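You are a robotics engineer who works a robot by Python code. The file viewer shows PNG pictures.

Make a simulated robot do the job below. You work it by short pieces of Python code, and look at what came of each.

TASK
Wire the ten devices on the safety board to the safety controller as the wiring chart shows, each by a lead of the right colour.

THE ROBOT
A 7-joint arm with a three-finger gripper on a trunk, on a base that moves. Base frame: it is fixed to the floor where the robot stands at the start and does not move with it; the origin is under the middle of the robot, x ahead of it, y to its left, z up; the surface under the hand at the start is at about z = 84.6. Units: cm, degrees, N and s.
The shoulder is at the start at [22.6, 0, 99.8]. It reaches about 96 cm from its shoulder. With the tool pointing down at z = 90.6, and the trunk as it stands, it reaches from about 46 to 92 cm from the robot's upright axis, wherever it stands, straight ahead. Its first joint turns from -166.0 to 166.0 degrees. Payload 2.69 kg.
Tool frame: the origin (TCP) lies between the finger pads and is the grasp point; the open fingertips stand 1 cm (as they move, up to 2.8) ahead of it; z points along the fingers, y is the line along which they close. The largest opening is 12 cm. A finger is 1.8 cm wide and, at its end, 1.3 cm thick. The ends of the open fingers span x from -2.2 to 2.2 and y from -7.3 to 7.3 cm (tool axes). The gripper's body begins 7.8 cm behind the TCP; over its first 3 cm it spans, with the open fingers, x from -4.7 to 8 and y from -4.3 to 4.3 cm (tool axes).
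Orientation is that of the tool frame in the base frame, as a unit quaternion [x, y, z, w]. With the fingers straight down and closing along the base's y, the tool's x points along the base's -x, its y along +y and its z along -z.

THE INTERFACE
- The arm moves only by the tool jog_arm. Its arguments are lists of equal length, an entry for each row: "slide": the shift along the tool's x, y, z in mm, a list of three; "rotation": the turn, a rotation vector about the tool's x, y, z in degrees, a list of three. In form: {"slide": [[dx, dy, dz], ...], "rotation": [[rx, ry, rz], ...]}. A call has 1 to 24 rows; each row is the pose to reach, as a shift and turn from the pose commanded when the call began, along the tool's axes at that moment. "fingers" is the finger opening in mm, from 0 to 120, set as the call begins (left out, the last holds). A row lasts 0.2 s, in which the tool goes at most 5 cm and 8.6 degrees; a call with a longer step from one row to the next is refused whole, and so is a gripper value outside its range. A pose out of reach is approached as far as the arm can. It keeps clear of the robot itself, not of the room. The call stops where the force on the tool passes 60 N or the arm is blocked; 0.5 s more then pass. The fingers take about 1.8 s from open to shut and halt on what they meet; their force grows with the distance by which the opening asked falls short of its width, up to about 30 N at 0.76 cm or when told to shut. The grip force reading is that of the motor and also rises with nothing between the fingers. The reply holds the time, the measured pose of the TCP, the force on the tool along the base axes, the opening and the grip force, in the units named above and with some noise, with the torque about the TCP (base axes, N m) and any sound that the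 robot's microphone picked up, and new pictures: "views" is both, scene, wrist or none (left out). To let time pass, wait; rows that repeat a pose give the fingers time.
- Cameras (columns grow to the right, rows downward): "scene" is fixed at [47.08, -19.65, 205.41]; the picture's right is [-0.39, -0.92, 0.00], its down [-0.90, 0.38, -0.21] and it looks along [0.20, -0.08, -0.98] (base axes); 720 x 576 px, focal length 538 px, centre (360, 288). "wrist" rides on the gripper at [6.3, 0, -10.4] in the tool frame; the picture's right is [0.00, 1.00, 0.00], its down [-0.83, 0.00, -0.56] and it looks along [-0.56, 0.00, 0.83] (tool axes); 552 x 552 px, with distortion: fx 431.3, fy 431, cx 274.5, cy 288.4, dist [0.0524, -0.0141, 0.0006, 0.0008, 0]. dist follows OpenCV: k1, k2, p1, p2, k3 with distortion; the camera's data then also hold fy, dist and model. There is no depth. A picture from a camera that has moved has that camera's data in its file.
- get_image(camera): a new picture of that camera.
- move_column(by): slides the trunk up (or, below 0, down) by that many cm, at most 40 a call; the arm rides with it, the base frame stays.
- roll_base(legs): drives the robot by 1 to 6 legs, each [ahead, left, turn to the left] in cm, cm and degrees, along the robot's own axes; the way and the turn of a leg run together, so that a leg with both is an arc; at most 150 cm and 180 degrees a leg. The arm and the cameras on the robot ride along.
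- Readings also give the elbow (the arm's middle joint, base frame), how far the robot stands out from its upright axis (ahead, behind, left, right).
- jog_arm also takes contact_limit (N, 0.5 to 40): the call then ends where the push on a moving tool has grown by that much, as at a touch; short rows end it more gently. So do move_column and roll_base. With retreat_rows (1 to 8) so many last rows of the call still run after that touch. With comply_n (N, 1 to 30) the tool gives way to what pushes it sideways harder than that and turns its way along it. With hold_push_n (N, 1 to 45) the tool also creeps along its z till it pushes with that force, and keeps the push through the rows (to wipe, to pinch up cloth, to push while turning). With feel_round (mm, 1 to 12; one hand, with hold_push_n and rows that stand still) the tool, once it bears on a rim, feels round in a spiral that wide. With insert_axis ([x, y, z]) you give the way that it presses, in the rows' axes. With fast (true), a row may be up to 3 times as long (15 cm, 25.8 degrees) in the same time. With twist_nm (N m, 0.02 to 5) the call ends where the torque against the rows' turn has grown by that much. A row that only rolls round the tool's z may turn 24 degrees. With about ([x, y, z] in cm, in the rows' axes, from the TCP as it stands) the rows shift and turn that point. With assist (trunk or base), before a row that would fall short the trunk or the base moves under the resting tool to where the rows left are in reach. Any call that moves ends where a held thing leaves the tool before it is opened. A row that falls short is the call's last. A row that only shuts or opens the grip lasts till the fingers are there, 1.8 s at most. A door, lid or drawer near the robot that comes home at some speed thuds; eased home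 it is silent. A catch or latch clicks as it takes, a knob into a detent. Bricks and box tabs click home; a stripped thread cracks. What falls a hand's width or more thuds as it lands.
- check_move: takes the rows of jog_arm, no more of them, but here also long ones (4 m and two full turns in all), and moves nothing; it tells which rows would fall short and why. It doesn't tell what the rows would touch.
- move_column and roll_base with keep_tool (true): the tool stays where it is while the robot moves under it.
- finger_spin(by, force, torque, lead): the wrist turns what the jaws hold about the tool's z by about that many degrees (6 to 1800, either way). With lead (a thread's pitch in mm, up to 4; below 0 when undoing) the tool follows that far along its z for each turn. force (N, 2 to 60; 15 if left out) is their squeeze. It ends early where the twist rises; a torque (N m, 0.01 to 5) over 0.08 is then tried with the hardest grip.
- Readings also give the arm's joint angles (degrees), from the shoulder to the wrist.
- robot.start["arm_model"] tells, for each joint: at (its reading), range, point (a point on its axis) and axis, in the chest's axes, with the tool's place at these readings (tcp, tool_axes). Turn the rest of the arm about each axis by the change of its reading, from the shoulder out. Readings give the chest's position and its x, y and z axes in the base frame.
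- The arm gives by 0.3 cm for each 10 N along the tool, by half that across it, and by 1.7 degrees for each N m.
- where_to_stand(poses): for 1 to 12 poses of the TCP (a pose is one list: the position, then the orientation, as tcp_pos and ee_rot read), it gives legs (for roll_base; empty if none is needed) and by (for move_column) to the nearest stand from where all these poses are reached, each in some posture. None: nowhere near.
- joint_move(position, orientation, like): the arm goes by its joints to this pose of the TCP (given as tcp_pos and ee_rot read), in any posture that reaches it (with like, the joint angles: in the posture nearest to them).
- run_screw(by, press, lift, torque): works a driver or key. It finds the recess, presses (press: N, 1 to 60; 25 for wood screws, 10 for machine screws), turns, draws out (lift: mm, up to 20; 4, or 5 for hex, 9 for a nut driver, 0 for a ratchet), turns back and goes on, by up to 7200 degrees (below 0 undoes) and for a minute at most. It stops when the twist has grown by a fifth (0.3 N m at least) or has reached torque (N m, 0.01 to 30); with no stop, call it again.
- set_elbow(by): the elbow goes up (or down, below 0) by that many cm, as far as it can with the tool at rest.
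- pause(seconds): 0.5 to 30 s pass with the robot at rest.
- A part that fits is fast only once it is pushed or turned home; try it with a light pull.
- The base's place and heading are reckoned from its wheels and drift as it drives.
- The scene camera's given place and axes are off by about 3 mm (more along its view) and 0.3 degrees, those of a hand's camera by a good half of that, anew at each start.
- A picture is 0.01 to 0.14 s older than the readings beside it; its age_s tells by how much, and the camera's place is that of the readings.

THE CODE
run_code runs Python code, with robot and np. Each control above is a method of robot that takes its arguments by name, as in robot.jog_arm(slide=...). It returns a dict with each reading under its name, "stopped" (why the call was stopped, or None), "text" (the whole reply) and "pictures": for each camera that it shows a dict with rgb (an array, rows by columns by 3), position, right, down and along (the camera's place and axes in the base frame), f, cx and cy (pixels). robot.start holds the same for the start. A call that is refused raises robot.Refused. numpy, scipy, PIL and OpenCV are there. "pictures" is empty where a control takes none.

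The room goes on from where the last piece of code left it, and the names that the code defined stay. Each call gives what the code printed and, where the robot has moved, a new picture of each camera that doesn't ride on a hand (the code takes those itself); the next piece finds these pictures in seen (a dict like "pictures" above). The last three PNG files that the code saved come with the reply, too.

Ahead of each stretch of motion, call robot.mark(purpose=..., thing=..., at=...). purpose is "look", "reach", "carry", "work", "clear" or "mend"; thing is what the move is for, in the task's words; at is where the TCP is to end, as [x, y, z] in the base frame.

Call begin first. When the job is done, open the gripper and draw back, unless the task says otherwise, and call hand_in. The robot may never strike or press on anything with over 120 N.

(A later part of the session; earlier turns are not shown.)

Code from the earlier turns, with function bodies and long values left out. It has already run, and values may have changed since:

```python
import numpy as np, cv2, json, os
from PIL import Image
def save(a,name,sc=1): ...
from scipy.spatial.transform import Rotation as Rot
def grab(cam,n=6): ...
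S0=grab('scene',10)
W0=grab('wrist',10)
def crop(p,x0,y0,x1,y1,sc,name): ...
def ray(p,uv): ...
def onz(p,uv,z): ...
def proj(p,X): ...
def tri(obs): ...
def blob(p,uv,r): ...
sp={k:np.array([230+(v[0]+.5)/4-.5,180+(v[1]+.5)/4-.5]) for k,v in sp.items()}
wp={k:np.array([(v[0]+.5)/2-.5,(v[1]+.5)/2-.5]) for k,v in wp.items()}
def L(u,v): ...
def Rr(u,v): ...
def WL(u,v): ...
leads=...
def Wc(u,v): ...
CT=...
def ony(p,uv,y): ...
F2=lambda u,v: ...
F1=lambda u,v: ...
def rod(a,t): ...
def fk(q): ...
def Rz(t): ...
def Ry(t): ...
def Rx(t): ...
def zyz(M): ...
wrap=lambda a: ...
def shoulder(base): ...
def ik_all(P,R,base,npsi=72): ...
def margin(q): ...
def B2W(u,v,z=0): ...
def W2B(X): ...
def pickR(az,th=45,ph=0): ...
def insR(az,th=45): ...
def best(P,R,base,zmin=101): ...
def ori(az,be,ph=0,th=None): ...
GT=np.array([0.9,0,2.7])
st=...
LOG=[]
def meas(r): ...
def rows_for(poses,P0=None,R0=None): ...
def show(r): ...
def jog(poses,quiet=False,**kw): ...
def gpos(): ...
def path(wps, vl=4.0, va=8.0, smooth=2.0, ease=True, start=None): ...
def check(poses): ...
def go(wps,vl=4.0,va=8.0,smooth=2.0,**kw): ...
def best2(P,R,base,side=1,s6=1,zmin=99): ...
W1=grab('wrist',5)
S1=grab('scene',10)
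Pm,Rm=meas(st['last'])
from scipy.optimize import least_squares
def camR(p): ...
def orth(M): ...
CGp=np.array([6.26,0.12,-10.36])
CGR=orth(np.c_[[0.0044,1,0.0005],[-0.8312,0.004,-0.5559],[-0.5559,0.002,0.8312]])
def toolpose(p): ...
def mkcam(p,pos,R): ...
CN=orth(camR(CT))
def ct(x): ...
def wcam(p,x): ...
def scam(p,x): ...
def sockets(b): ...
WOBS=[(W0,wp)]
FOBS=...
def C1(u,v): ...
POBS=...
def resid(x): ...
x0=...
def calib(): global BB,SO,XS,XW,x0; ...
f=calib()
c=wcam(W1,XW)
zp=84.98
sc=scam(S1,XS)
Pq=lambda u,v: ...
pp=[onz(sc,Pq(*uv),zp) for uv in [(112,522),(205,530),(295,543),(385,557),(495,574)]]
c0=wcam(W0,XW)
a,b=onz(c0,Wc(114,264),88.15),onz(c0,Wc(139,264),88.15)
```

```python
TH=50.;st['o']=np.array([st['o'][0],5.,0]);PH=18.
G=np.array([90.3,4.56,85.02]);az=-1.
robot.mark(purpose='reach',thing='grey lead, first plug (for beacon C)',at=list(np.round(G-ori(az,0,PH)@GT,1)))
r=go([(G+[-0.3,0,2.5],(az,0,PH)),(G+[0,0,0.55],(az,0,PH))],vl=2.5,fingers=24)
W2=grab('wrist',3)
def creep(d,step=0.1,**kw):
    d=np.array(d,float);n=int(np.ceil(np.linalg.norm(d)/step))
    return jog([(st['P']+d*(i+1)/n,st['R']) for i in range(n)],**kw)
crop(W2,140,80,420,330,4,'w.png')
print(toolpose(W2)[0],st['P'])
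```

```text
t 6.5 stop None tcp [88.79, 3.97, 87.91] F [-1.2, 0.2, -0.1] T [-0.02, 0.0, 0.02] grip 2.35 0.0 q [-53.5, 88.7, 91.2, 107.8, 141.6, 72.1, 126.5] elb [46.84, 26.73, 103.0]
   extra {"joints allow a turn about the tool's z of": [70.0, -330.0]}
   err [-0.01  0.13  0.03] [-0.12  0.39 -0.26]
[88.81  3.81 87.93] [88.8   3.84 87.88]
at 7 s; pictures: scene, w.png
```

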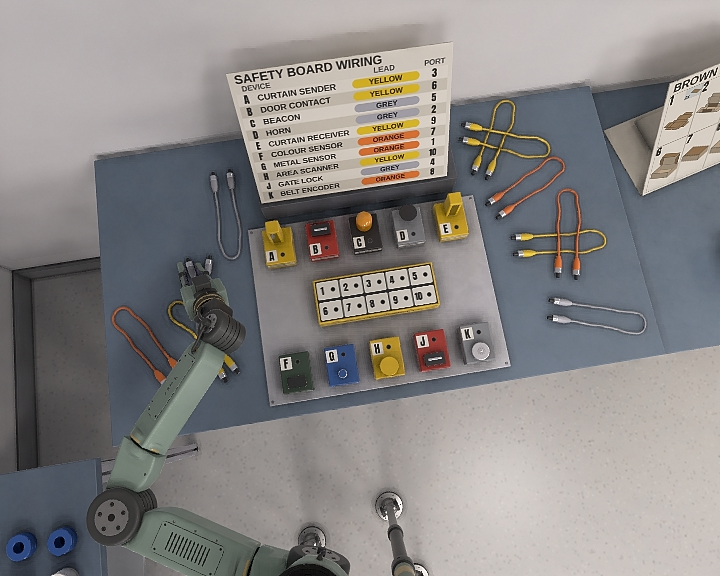

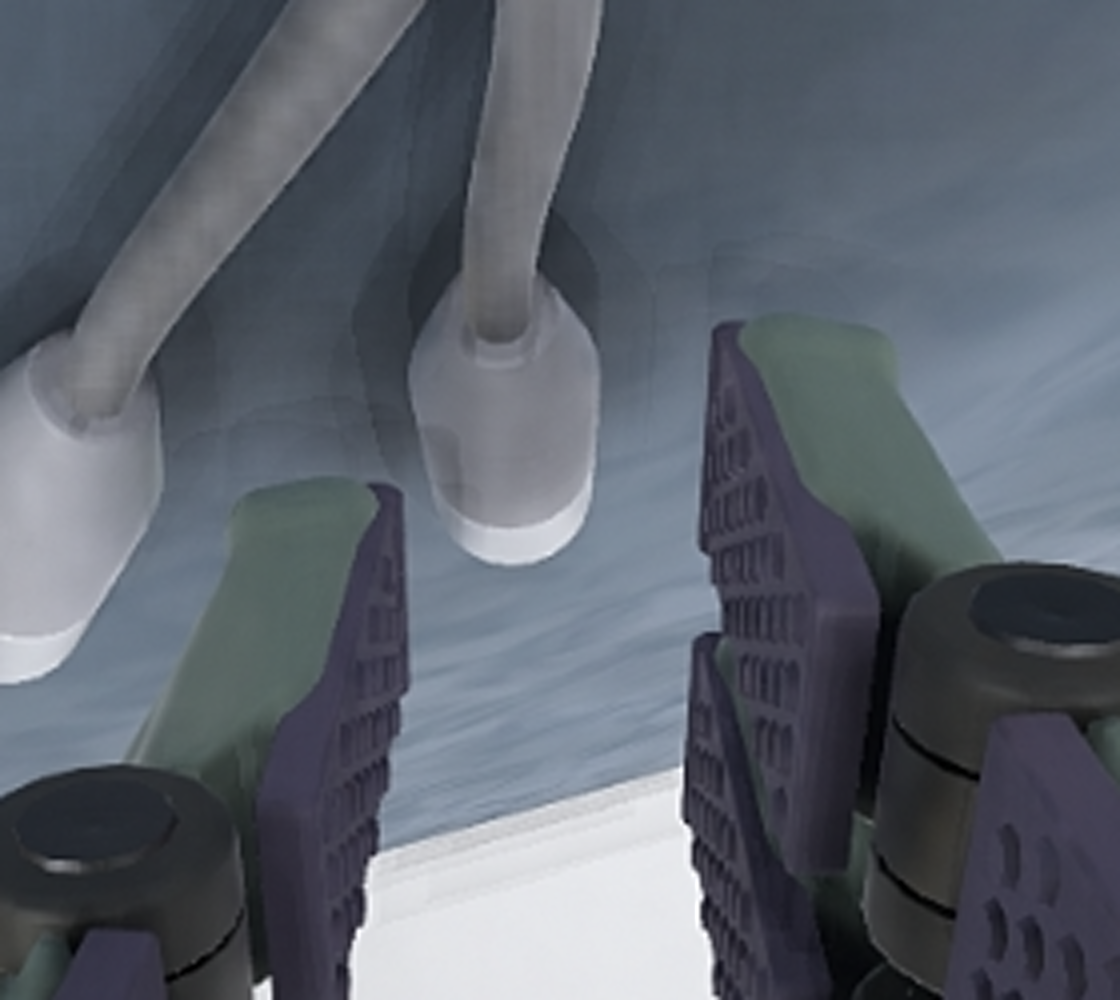

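```python
C2=lambda u,v:(140+(u+.5)/4-.5,80+(v+.5)/4-.5)
c2=wcam(W2,XW)
print(tri([(wcam(W1,XW),C1(893,197)),(c2,C2(500,315))]),tri([(wcam(W1,XW),C1(875,683)),(c2,C2(520,565))]))
print(onz(c2,C2(500,315),84.98))
r=creep([0,0,-1.0],contact_limit=2.0)
W3=grab('wrist',3);P3,R3=toolpose(W3);print(P3,P3+R3@GT)
crop(W3,140,80,420,330,4,'w.png')
```

```text
(array([89.  ,  4.51, 84.74]), [0.08386897562824103, 0.08386897562824379]) (array([92.96,  4.37, 85.5 ]), [0.16675976306721155, 0.16675976306720933])
[88.48  4.38 84.98]
t 9.6 stop stopped in row 10: the force on the tool changed by as much as was asked; the commanded pose now lies on the row's line, as far along as the tool got tcp [88.8, 3.88, 87.09] F [-0.4, -0.3, 1.3] T [0.01, -0.04, 0.03] grip 2.35 0.0 q [-53.4, 88.1, 91.5, 107.7, 142.4, 72.1, 126.4] elb [46.7, 26.67, 102.32]
   extra {"joints allow a turn about the tool's z of": [70.0, -330.0], 'stopped in row 10': "the force on the tool changed by as much as was asked; the commanded pose now lies on the row's line, as far along as the tool got"}
   err [0.   0.04 0.21] [-0.06  0.22 -0.14]
time: 9.6
tcp_pos: [88.8, 3.88, 87.09]
ee_rot: [0.075, 0.895, 0.137, 0.417]
wrist_force: [-0.4, -0.3, 1.3]
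ft_torque: [0.01, -0.04, 0.03]
grip_width: 2.35
finger_force: 0.0
joint angles: [-53.4, 88.1, 91.5, 107.7, 142.4, 72.1, 126.4]
elbow: [46.7, 26.67, 102.32]
joints allow a turn about the tool's z of: [70.0, -330.0]
trunk travel left (down, up): [-61.2, 0.1]
robot x, y, heading: [0.01, -0.41, -0.2]
stands out: [92.4, 30.6, 33.4, 30.6]
chest position: [12.57, -0.12, 103.57]
chest axes: [[1.0, 0.0, 0.0001], [0.0, 1.0, 0.0], [-0.0001, 0.0, 1.0]]
stopped in row 10: the force on the tool changed by as much as was asked; the commanded pose now lies on the row's line, as far along as the tool got
[88.8   3.72 87.03] [90.29  4.44 84.71]
at 10 s; pictures: scene, w.png
```

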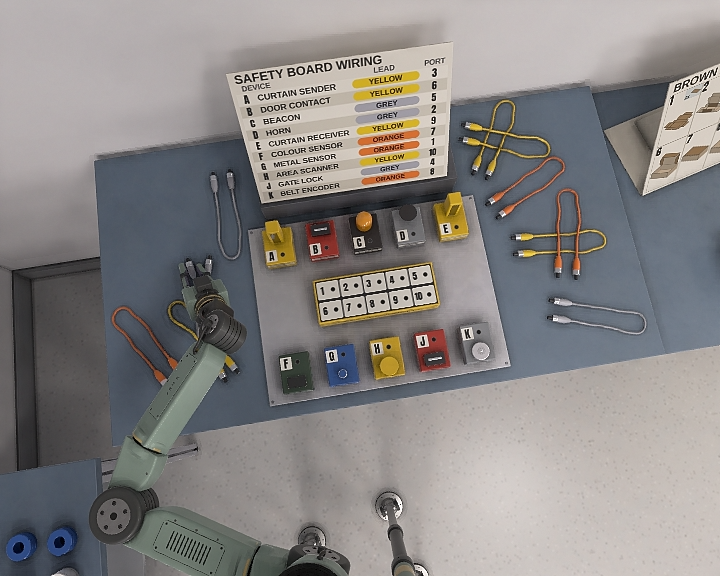

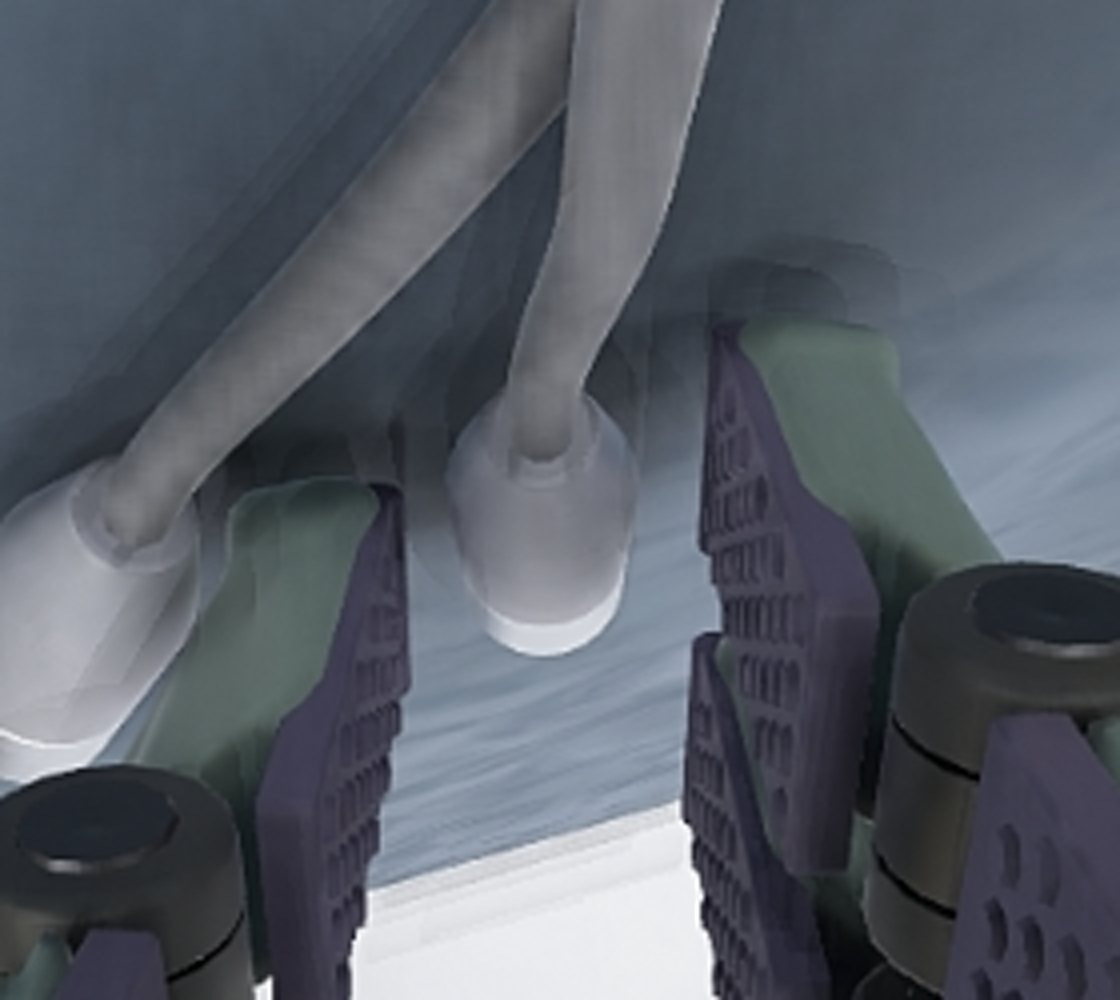

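```python
def jog(poses,quiet=False,**kw):
    n=int(np.ceil(len(poses)/24));r=None
    for ch in np.array_split(np.arange(len(poses)),n):
        pp=[poses[i] for i in ch];sl,ro=rows_for(pp)
        r=robot.jog_arm(slide=sl,rotation=ro,**kw);st['last']=r;Pm,Rm=meas(r)
        LOG.append((pp[-1],r['text']))
        eP=Pm-pp[-1][0];eR=np.degrees(Rot.from_matrix(Rm@pp[-1][1].T).as_rotvec())
        if not quiet: show(r);print('   err',eP,eR)
        if r['stopped'] or np.linalg.norm(eP)>1.0 or np.linalg.norm(eR)>4:
            Pc,Rc=toolpose(robot.get_image(camera='wrist')['pictures']['wrist'])
            al=[(st['P'],st['R'])]+pp;bestc=None
            for (Pa,Ra),(Pb,Rb) in zip(al[:-1],al[1:]):
                rv=Rot.from_matrix(Ra.T@Rb).as_rotvec()
                for s in np.linspace(0,1,21):
                    P_=Pa+(Pb-Pa)*s;R_=Ra@Rot.from_rotvec(rv*s).as_matrix()
                    c=np.linalg.norm(P_-Pc)+0.3*np.degrees(Rot.from_matrix(R_.T@Rc).magnitude())
                    if bestc is None or c<bestc[0]: bestc=(c,P_,R_)
            st['P'],st['R']=bestc[1],bestc[2];st['bad']=True
            if bestc[0]>0.8: st['P'],st['R']=Pc,Rc;print('OFF LINE',bestc[0])
            break
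        else: st['P'],st['R']=pp[-1];st['bad']=False
    return r
def show(r):
    print('t',r['time'],'tcp',r['tcp_pos'],'F',r['wrist_force'],'T',r['ft_torque'],'grip',r['grip_width'],r['finger_force'],'q',r['joint angles'],'elb',r['elbow'])
    ex={k:v for k,v in r.items() if k not in robot.start and 'joints allow' not in k}
    if ex or r['stopped']: print('   extra',ex, r['stopped'] if not ex else '')
st['R']=ori(az,0,PH);st['P']=np.array([88.8,3.84,87.03])
r=jog([(st['P']+[0.3,-0.03,0.0],st['R'])])
r=jog([(st['P'],st['R'])]*2,fingers=0)
W4=grab('wrist',3);P4,R4=toolpose(W4);print(P4,P4+R4@GT)
crop(W4,140,80,420,330,4,'w4.png')
robot.mark(purpose='carry',thing='grey lead, first plug to beacon C',at=list(np.round(SO['C']+[-2,0,5],1)))
r=go([(gpos()+[-0.5,0,3.0],(az,0,PH))],vl=2)
W5=grab('wrist',3);crop(W5,140,80,420,330,4,'w5.png')
```

```text
t 10.2 tcp [89.08, 3.86, 87.01] F [0.6, -0.1, 1.9] T [-0.01, -0.01, -0.07] grip 2.35 0.1 q [-53.2, 88.1, 91.5, 107.1, 142.2, 71.8, 126.6] elb [47.1, 26.79, 102.34]
   err [-0.02  0.05 -0.02] [-0.06  0.37 -0.11]
t 11.8 tcp [89.02, 3.94, 87.2] F [-0.3, -0.8, -0.7] T [0.01, 0.01, 0.03] grip 1.48 29.8 q [-53.1, 88.3, 91.3, 107.1, 142.0, 71.9, 126.7] elb [46.98, 26.85, 102.49]
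   extra {'mean force': [0.17, 0.07, 0.17]} 
   err [-0.08  0.13  0.17] [-0.11  0.35 -0.01]
[88.94  3.78 87.28] [90.43  4.49 84.97]
t 13.0 tcp [88.63, 3.93, 90.19] F [-0.4, 0.2, -0.5] T [0.0, 0.02, -0.01] grip 1.48 29.8 q [-53.6, 90.9, 88.8, 108.1, 138.5, 73.3, 127.6] elb [46.88, 26.9, 104.14]
   err [0.03 0.12 0.16] [-0.11  0.35 -0.01]
at 13 s; pictures: scene, w4.png, w5.png
```

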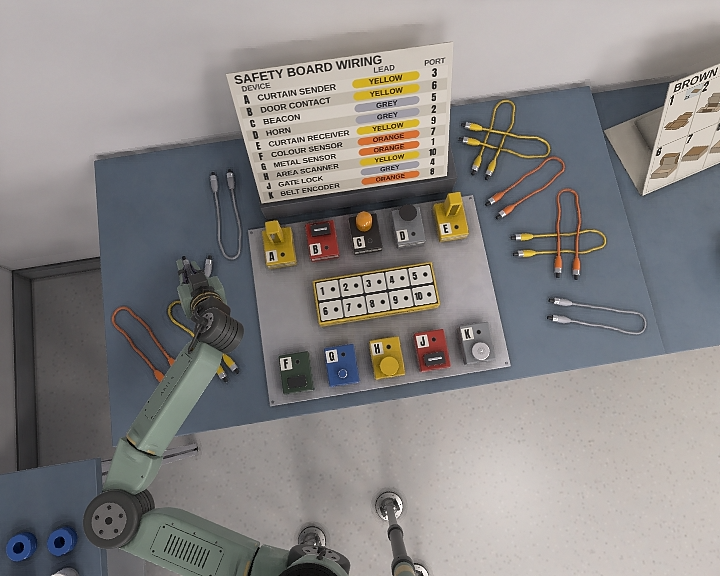

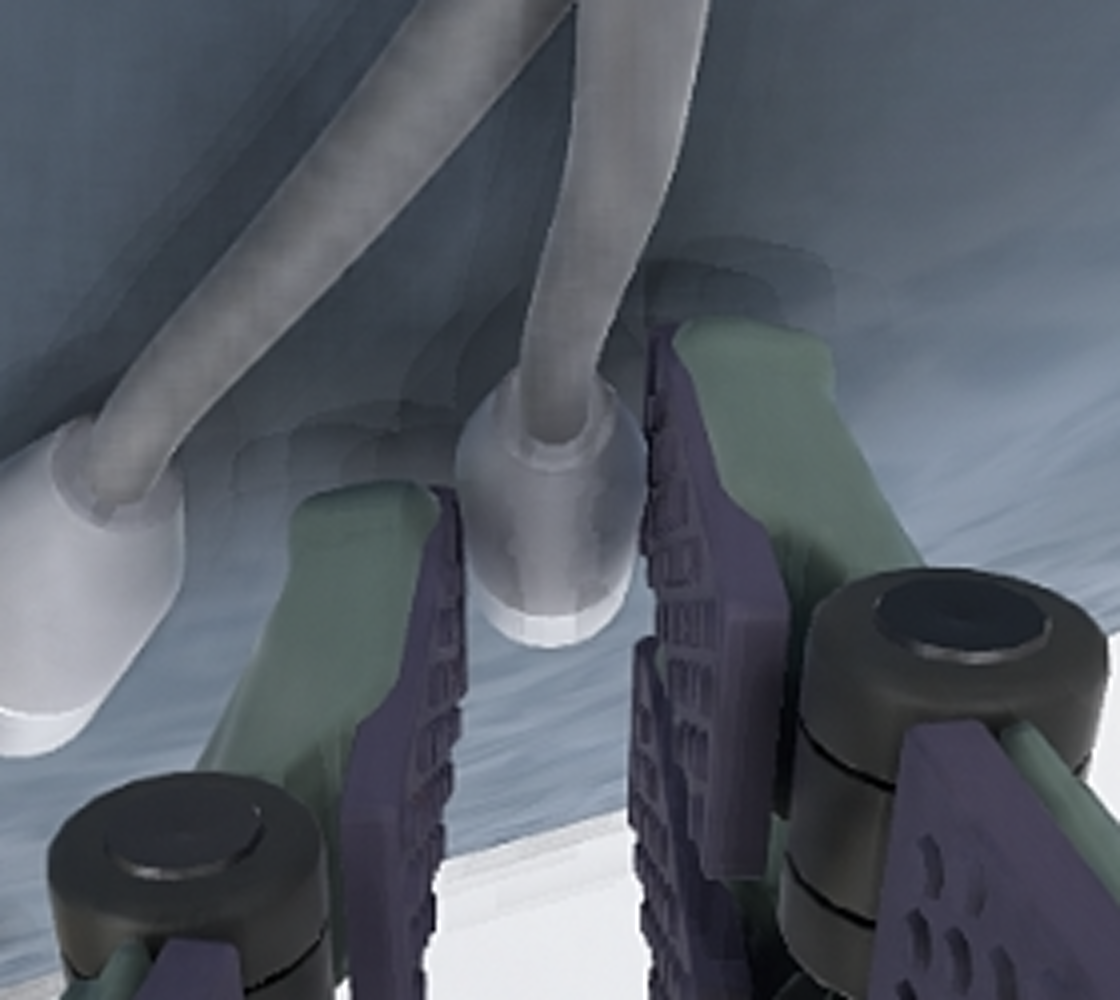

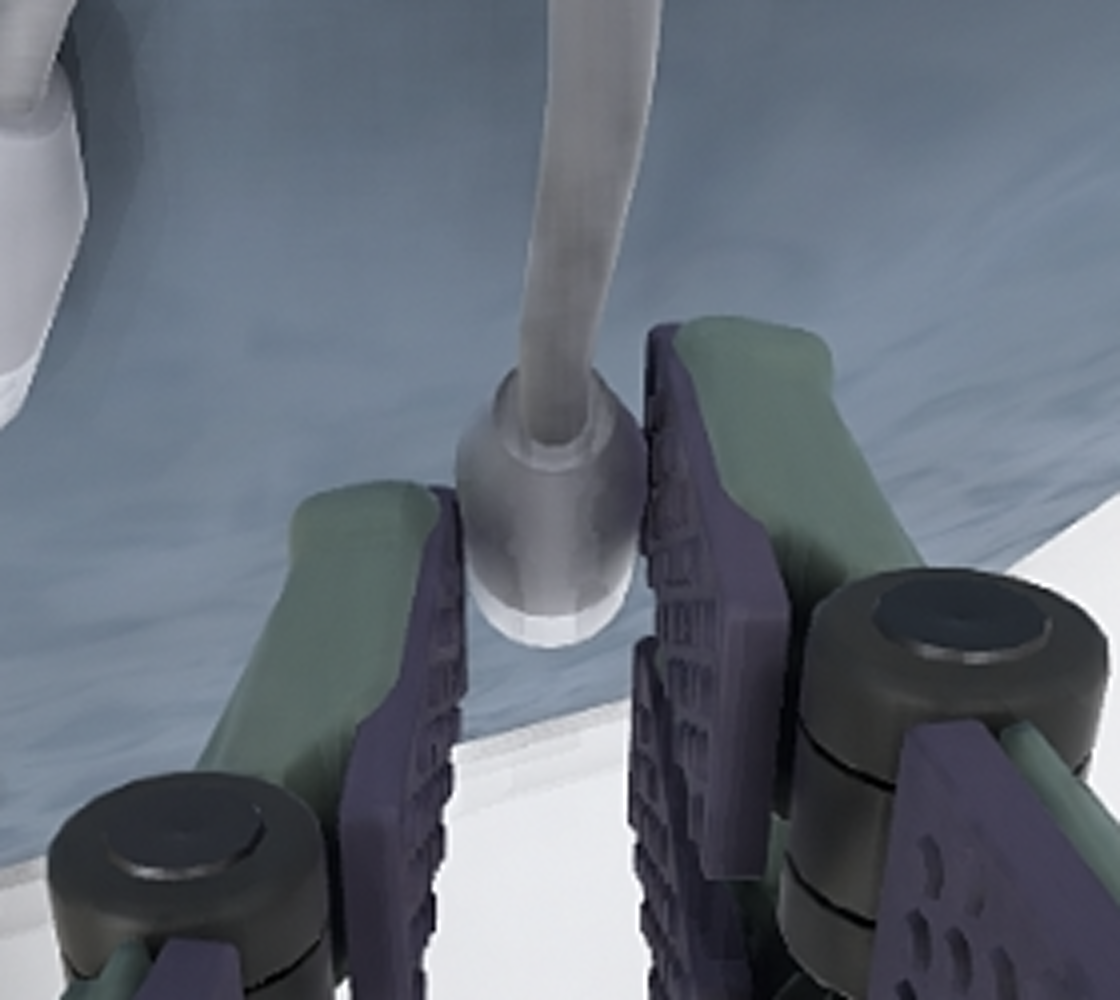

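```python
PROF=[(-3.95,0.42),(-2.85,0.735),(-1.05,0.735),(0,0.735),(0,0.4),(1.1,0.4),(1.25,0.3)]  # along axis from ring front, radius
def circ(C,a,r,n=48):
    e1=np.cross(a,[0,1,0.]) if abs(a[1])<.9 else np.cross(a,[1,0,0.]);e1/=np.linalg.norm(e1);e2=np.cross(a,e1);t=np.linspace(0,2*np.pi,n)
    return C+r*(np.outer(np.cos(t),e1)+np.outer(np.sin(t),e2))
def view(p,box,sc,name,curves=(),marks=(),gamma=1.0):
    x0,y0,x1,y1=[int(v) for v in box];H_,W_=p['rgb'].shape[:2];x0=max(x0,0);y0=max(y0,0);x1=min(x1,W_);y1=min(y1,H_)
    a=cv2.resize(np.asarray(p['rgb'][y0:y1,x0:x1],np.float32),None,fx=sc,fy=sc,interpolation=cv2.INTER_CUBIC)
    a=np.ascontiguousarray((255*(np.clip(a,0,255)/255)**gamma).astype(np.uint8))
    T=lambda uv:(np.atleast_2d(uv)-[x0,y0]+.5)*sc-.5
    for uv,col in curves: cv2.polylines(a,[np.round(T(uv)*16).astype(np.int32)],False,col,1,cv2.LINE_AA,4)
    for uv,col in marks:
        for q in T(uv): cv2.drawMarker(a,(int(round(q[0])),int(round(q[1]))),col,cv2.MARKER_CROSS,14,1)
    Image.fromarray(a).save(name)
    return lambda u,v:np.array([x0+(u+.5)/sc-.5,y0+(v+.5)/sc-.5])
def plugcurves(c,C,a,col=(255,0,0)):
    return [(proj(c,circ(C+a*s,a,r)),col) for s,r in (PROF[0],PROF[1],PROF[2],PROF[3],PROF[5])]
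cT=ct(XW)
for W_ in (W3,W4):
    P_,R_=toolpose(W_);print(R_.T@(np.array([92.95,4.45,84.76])-P_),R_.T@np.array([1,-0.017,0]))
def axis(pit,yaw=0): return np.array([-np.cos(np.radians(pit))*np.cos(np.radians(yaw)),np.sin(np.radians(yaw)),np.sin(np.radians(pit))*np.cos(np.radians(yaw))])
def fithand(rear,top,pit0=50.,spit=2.):
    def f(x):
        C=x[:3];a=axis(x[3],x[4]);uv=proj(cT,circ(C,a,0.735,200));i=uv[:,1].argmax()
        return np.r_[(proj(cT,C-3.95*a)[0]-rear)/0.5,(uv[i,1]-top[1])/0.4,(proj(cT,C)[0,0]-top[0])/0.5,(x[3]-pit0)/spit,(C-2.3*a)[1]/0.1,((C-GT)@a-2.4)/0.25]
    s=least_squares(f,[-0.6,0,4.5,50,0]);x=s.x;a=axis(x[3],x[4])
    print('ring front',x[:3],'pitch %.1f yaw %.1f'%(x[3],x[4]),'along %.2f'%((x[:3]-GT)@a),'depth %.2f'%((GT-x[:3])@np.array([a[2],0,-a[0]])),'res',s.fun)
    return x[:3],a
HC,HA=fithand(C2(550,421),C2(550,646))
view(W5,(220,140,340,270),8,'w.png',plugcurves(cT,HC,HA),gamma=0.8)
def resync():
    p=robot.get_image(camera='wrist')['pictures']['wrist'];Pc,Rc=toolpose(p);print('resync',Pc-st['P'],np.degrees(Rot.from_matrix(Rc@st['R'].T).as_rotvec()));st['P']=Pc
resync()
BC=np.array([BB[0],BB[1],0]);BAZ=BB[2];HB=Rz(BAZ)
g0=gpos()
wps=[(B2W(6,40,99),(35,0,0)),(B2W(-2,24,104),(110,10,0)),(B2W(2,6,102),(166,60,0)),(SO['C']+[0,0,7],(166.3,90,0))]
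poses,XX=path(wps);print(len(poses));check(poses)
```

```text
[-0.83  0.07  4.71] [-0.65  0.    0.76]
[-0.58 -0.06  4.75] [-0.65  0.    0.76]
ring front [-0.73  0.    4.46] pitch 49.9 yaw 0.4 along 2.40 depth 0.11 res [ 0.01  0.01 -0.01  0.01 -0.06 -0.11 -0.02]
resync [-0.07 -0.04  0.32] [-0.07  0.24 -0.11]
30
would fall short: row 10, 11, 12, 13, 14, 15, 16, 17, 22, 23, 24 (row 10: joint 2, 6 at its end (1 is at the shoulder); short by 0.7 cm and 3.0 degrees; another posture of the arm reaches the last pose; with assist the robot looks for a place from which the rows are in reach)
at 13 s; pictures: scene, w.png
```

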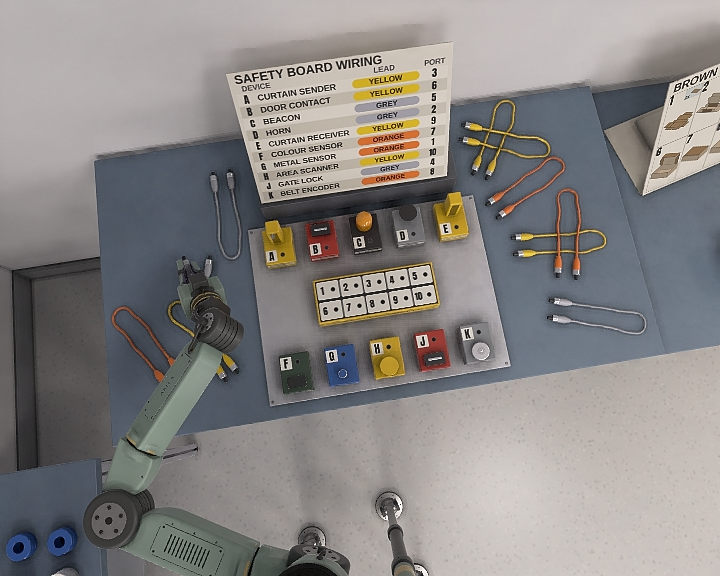

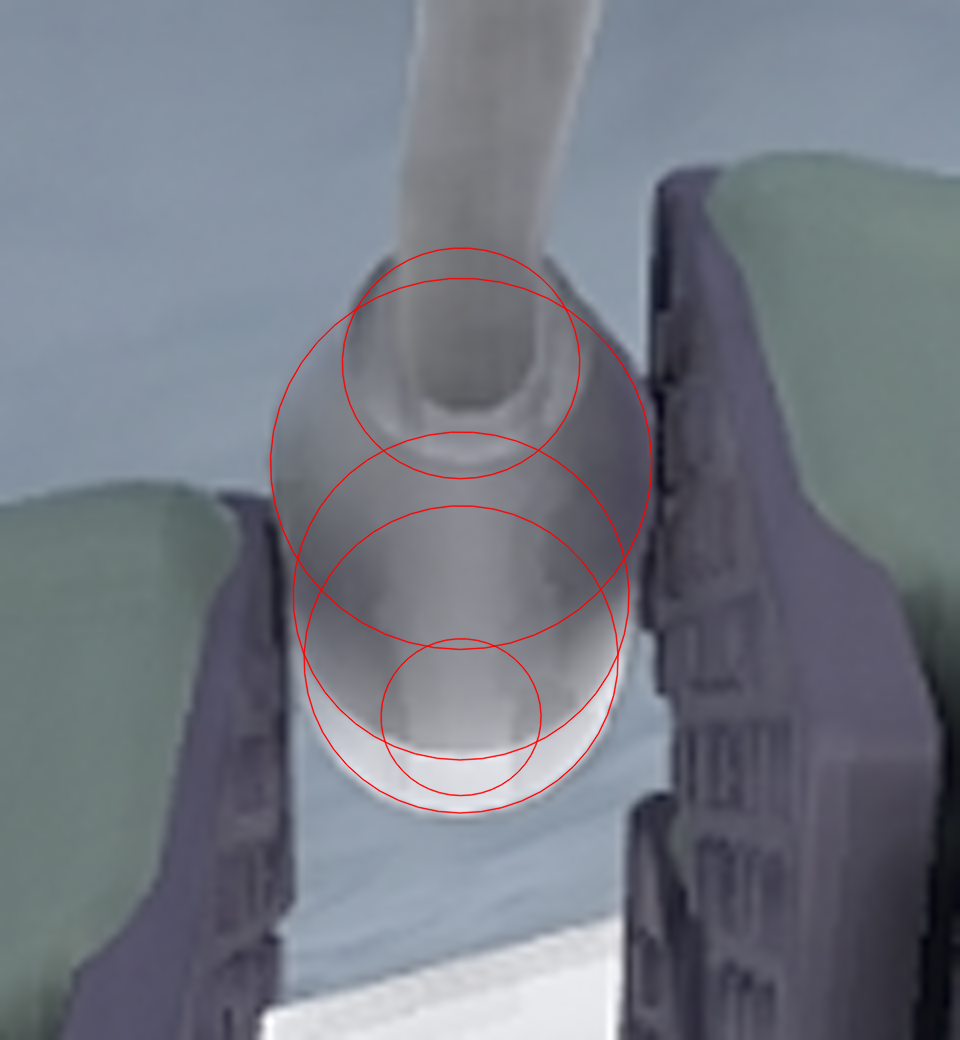

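```python
BASE=[0,0,0,103.6]
def margins(poses,base=None,side=1,s6=1):
    out=[]
    for P,R in poses:
        m,q,E=best2(P,R,BASE if base is None else base,side,s6,zmin=97);out.append(int(m))
    return out
for wps in ([(B2W(11,41,96),(30,15,5)),(B2W(5,32,98),(100,45,0)),(B2W(2,14,98),(155,80,0)),(B2W(8,3,97),(166.3,90,0)),(SO['C']+[0,0,6],(166.3,90,0))],
            [(B2W(11,41,96),(30,5,5)),(B2W(5,32,98),(100,25,0)),(B2W(2,14,98),(150,70,0)),(B2W(8,3,97),(160,90,0)),(SO['C']+[0,0,6],(160,90,0))]):
    poses,XX=path(wps);print(len(poses),margins(poses));check(poses)
```

```text
29 [28, 31, 28, 24, 22, 19, 17, 14, 13, 12, 10, 9, 9, 10, 11, 12, 13, 16, 19, 20, 23, 26, 26, 24, 25, 25, 25, 26, 27]
would fall short: row 22, 23, 24 (row 22: joint 2, 7 at its end (1 is at the shoulder); short by 2.0 cm and 90.0 degrees; another posture of the arm reaches the last pose; with assist the robot looks for a place from which the rows are in reach)
29 [28, 28, 28, 25, 21, 19, 16, 12, 11, 9, 7, 7, 6, 5, 5, 5, 7, 9, 11, 14, 17, 19, 22, 23, 26, 26, 27, 29, 30]
every row is in reach
at 13 s; pictures: scene
```

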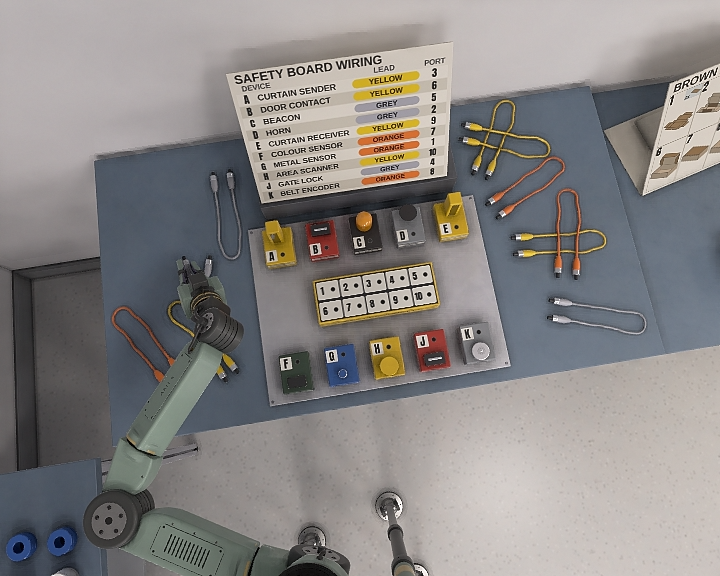

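```python
def rows_for(poses,P0=None,R0=None):
    P0=st['P'] if P0 is None else P0; R0=st['R'] if R0 is None else R0
    ro=[];prev=np.zeros(3)
    for P,R in poses:
        v=np.degrees(Rot.from_matrix(R0.T@R).as_rotvec());n=np.linalg.norm(v)
        if n>1e-6:
            v2=v-360*v/n
            if np.linalg.norm(v2-prev)<np.linalg.norm(v-prev): v=v2
        ro.append([float(x) for x in np.round(v,4)]);prev=v
    return [[float(x) for x in np.round(10*R0.T@(P-P0),3)] for P,R in poses],ro
wps=[(B2W(11,41,96),(30,15,5)),(B2W(5,32,98),(100,45,0)),(B2W(2,14,98),(155,80,0)),(B2W(8,3,97),(166.3,90,0)),(SO['C']+[0,0,6.5],(166.3,90,0))]
poses,XX=path(wps);r=check(poses)
if 'every row' in r['text']:
    r=jog(poses[:17]);st['o']=XX[16,3:].copy()
    W6=grab('wrist',2);crop(W6,0,0,552,552,2,'w.png')
    S2=grab('scene',4);crop(S2,95,150,400,420,4,'s.png')
```

```text
every row is in reach
t 16.9 tcp [79.31, -5.05, 100.51] F [-0.9, -0.6, -0.3] T [0.01, -0.02, 0.02] grip 1.48 29.9 q [-36.1, 105.4, 77.2, 78.1, 76.5, 104.2, 24.7] elb [52.44, 17.49, 114.11]
   err [-0.04  0.13 -0.16] [-0.05  0.21 -0.19]
at 17 s; pictures: scene, w.png, s.png
```

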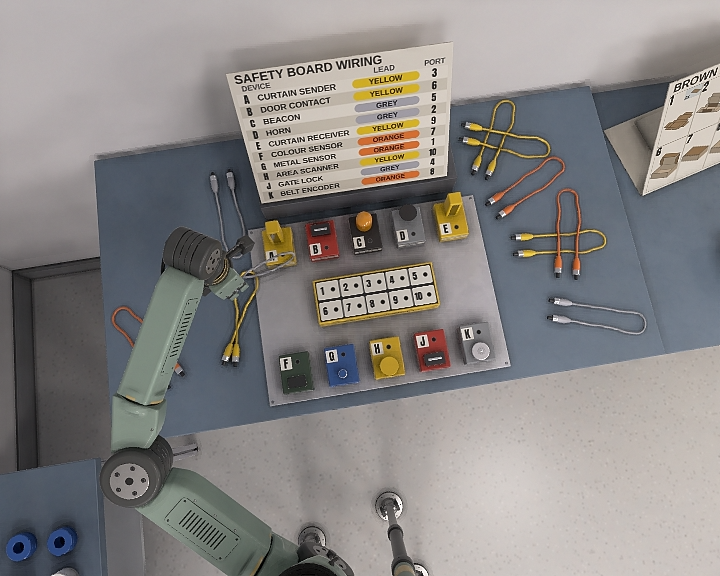

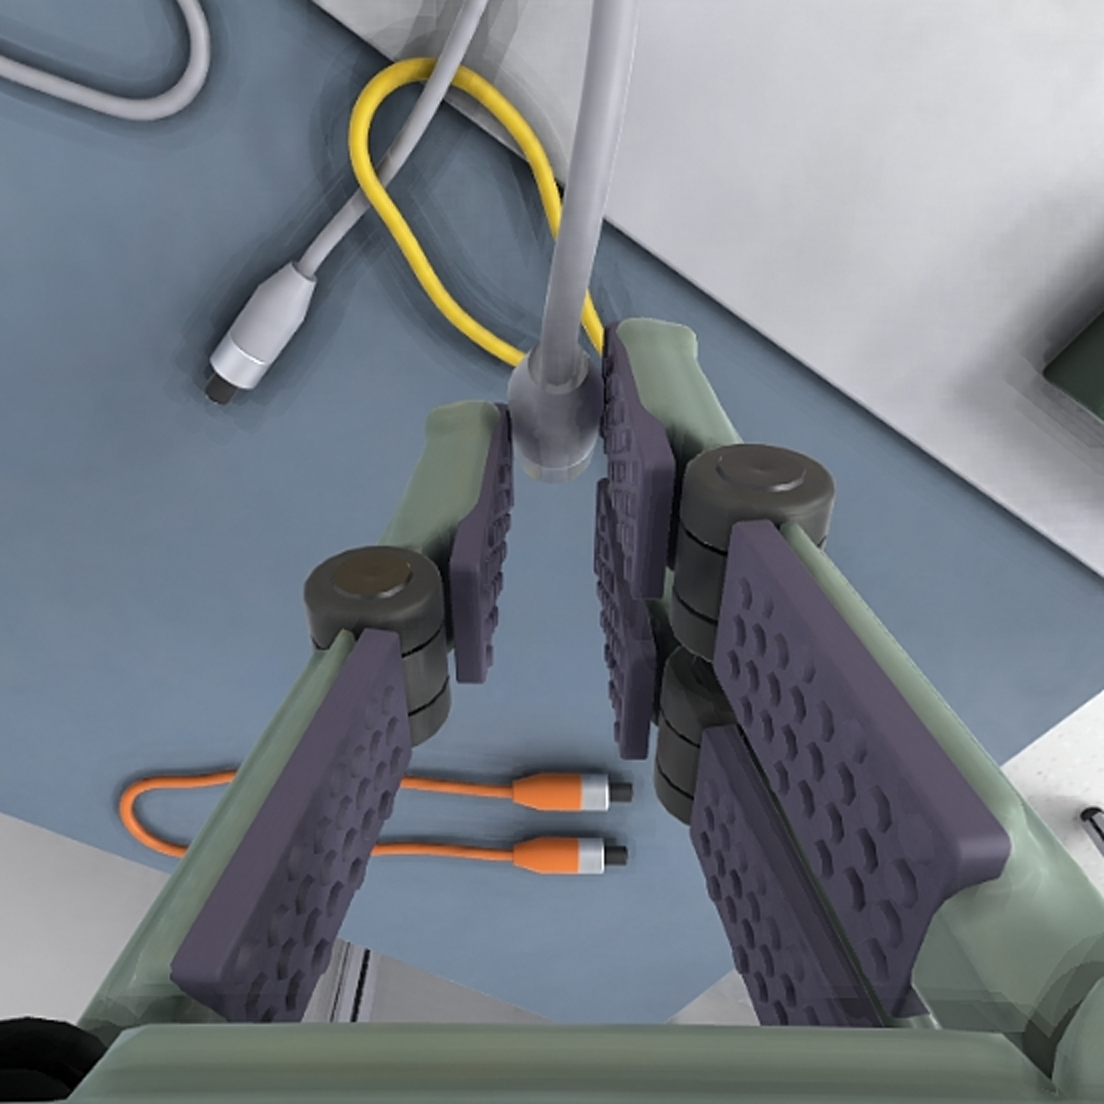

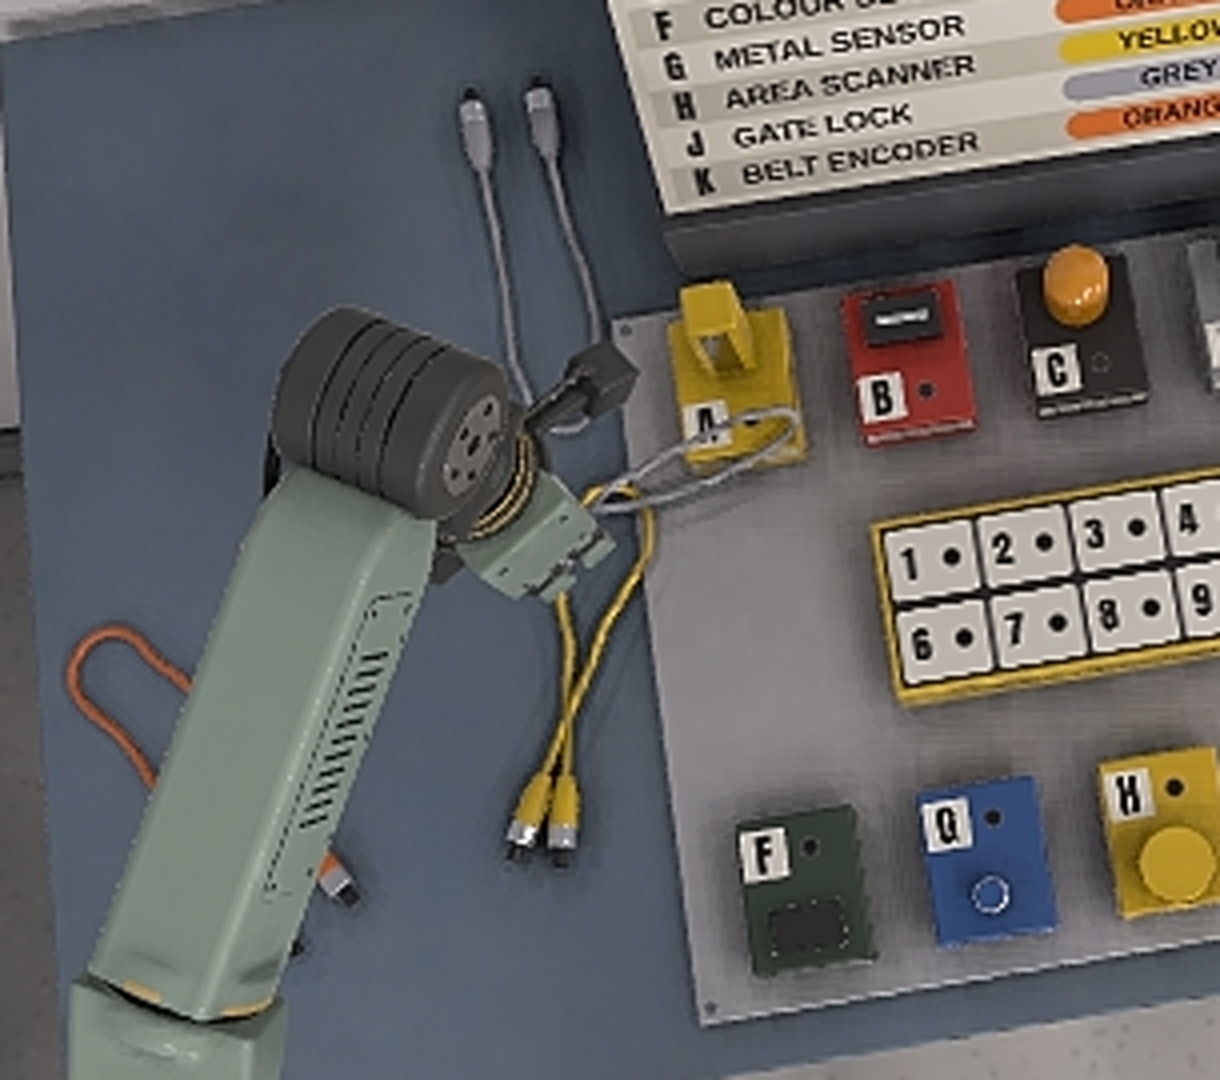

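```python
ZP=84.76
c6=wcam(W6,XW);sc=scam(S2,XS)
for n,uv,z in [('b tip',(215,400),ZP),('b rear',(303,270),ZP),('cross1',(375,180),85.2),('cross2',(445,75),85.0),('grey up',(478,0),86.5)]: print(n,W2B(onz(c6,Wc(*uv),z)))
S2c=lambda u,v:(95+(u+.5)/4-.5,150+(v+.5)/4-.5)
for z in (90,95,100): print('loop tip',z,W2B(onz(sc,S2c(795,425),z)))
print('grip',W2B(gpos()),st['o'])
print(W2B(tri([(sc,S2c(615,487)),(c6,Wc(420,65))])[0]))
for uv in [(512,860),(545,775),(560,865),(568,775)]: print(W2B(onz(sc,S2c(*uv),ZP)))
for k in ('g1','g3','o1'):
    pass
pts=[L(602,185),L(615,300),L(622,420),L(650,500),L(685,520),L(718,490),L(728,390),L(712,300),L(686,172)]
pts=np.array([onz(sc,p,84.4) for p in pts]);print('cable length',np.linalg.norm(np.diff(pts,axis=0),axis=1).sum())
crop(W6,60,0,340,220,4,'w.png')
```

```text
b tip [10.76 39.11 84.76]
b rear [10.14 33.88 84.76]
cross1 [ 9.46 30.46 85.2 ]
cross2 [ 9.1  27.29 85.  ]
grey up [ 9.11 25.42 86.5 ]
loop tip 90 [10.85 17.48 90.  ]
loop tip 95 [ 9.35 17.06 95.  ]
loop tip 100 [  7.84  16.64 100.  ]
grip [ 4.47 28.74 97.99] [109.83  51.3    0.02]
[ 9.2  27.42 89.6 ]
[-9.94 36.89 84.76]
[-5.52 34.55 84.76]
[-10.65  34.28  84.76]
[-5.73 33.27 84.76]
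cable length 36.30162786812464
at 17 s; pictures: w.png
```

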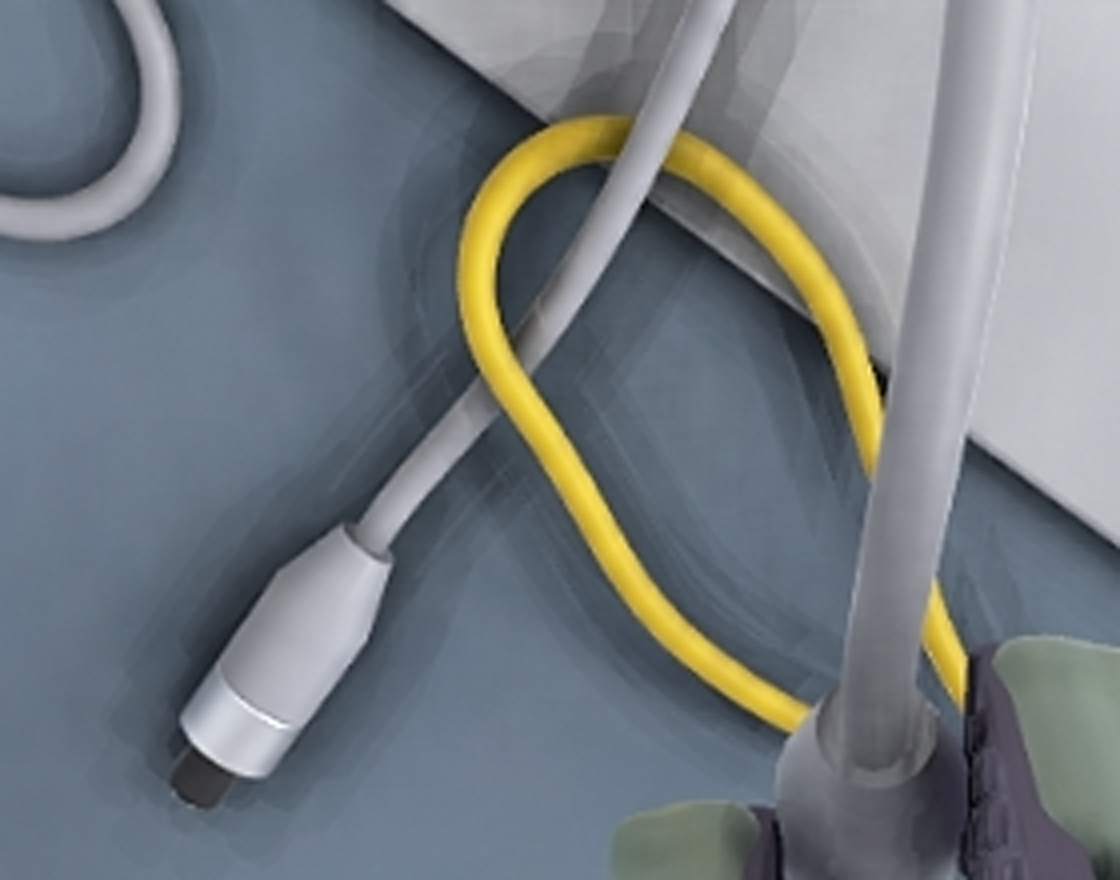

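```python
for az_,be,z in [(120,90,118),(120,90,124),(140,90,118),(140,90,124),(100,90,124),(120,100,124),(160,90,124)]:
    wps=[(B2W(6,30,108),((110+az_)/2,80,0)),(B2W(4,30,z),(az_,be,0))]
    poses,XX=path(wps);print(az_,be,z,len(poses),margins(poses));check(poses)
```

```text
120 90 118 8 [15, 16, 17, 19, 21, 20, 21, 20]
every row is in reach
120 90 124 10 [14, 16, 18, 19, 20, 20, 18, 16, 16, 15]
every row is in reach
140 90 118 9 [14, 15, 18, 20, 22, 23, 21, 22, 22]
every row is in reach
140 90 124 10 [14, 16, 18, 20, 21, 21, 19, 18, 16, 16]
every row is in reach
100 90 124 9 [15, 16, 17, 18, 17, 15, 12, 10, 9]
every row is in reach
120 100 124 10 [14, 16, 18, 19, 20, 21, 21, 22, 22, 22]
every row is in reach
160 90 124 11 [14, 15, 17, 18, 20, 22, 21, 20, 17, 15, 14]
every row is in reach
at 17 s; pictures: scene
```

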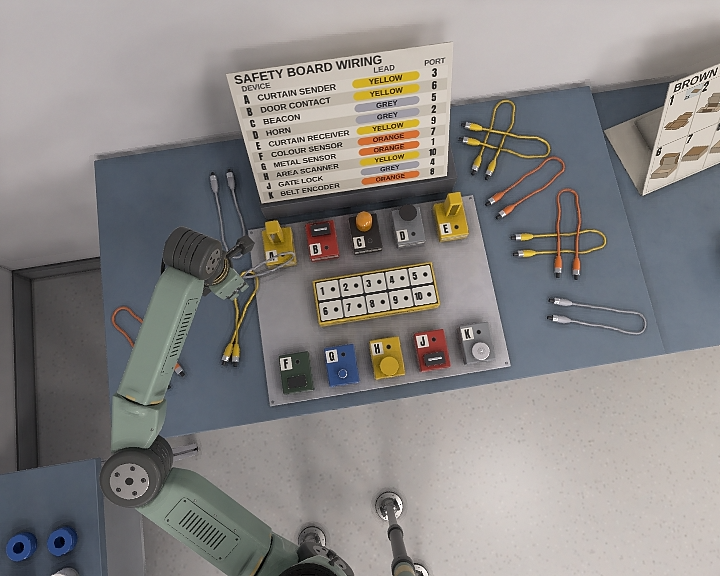

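```python
r=go([(B2W(4,31,108),(114,62,0)),(B2W(1,32,120),(118,70,0))],vl=3.5)
W7=grab('wrist',2);crop(W7,0,0,552,552,2,'w.png')
S2=grab('scene',4);crop(S2,95,150,400,420,4,'s.png')
```

```text
t 19.5 tcp [76.28, -0.44, 122.04] F [-0.7, 0.1, -0.6] T [0.02, 0.01, 0.0] grip 1.48 30.1 q [-43.6, 117.1, 59.3, 64.4, 64.6, 109.5, 23.7] elb [47.22, 19.21, 121.23]
   err [ 0.03  0.1  -0.19] [ 0.2  -0.01 -0.07]
at 22 s; pictures: scene, w.png, s.png
```

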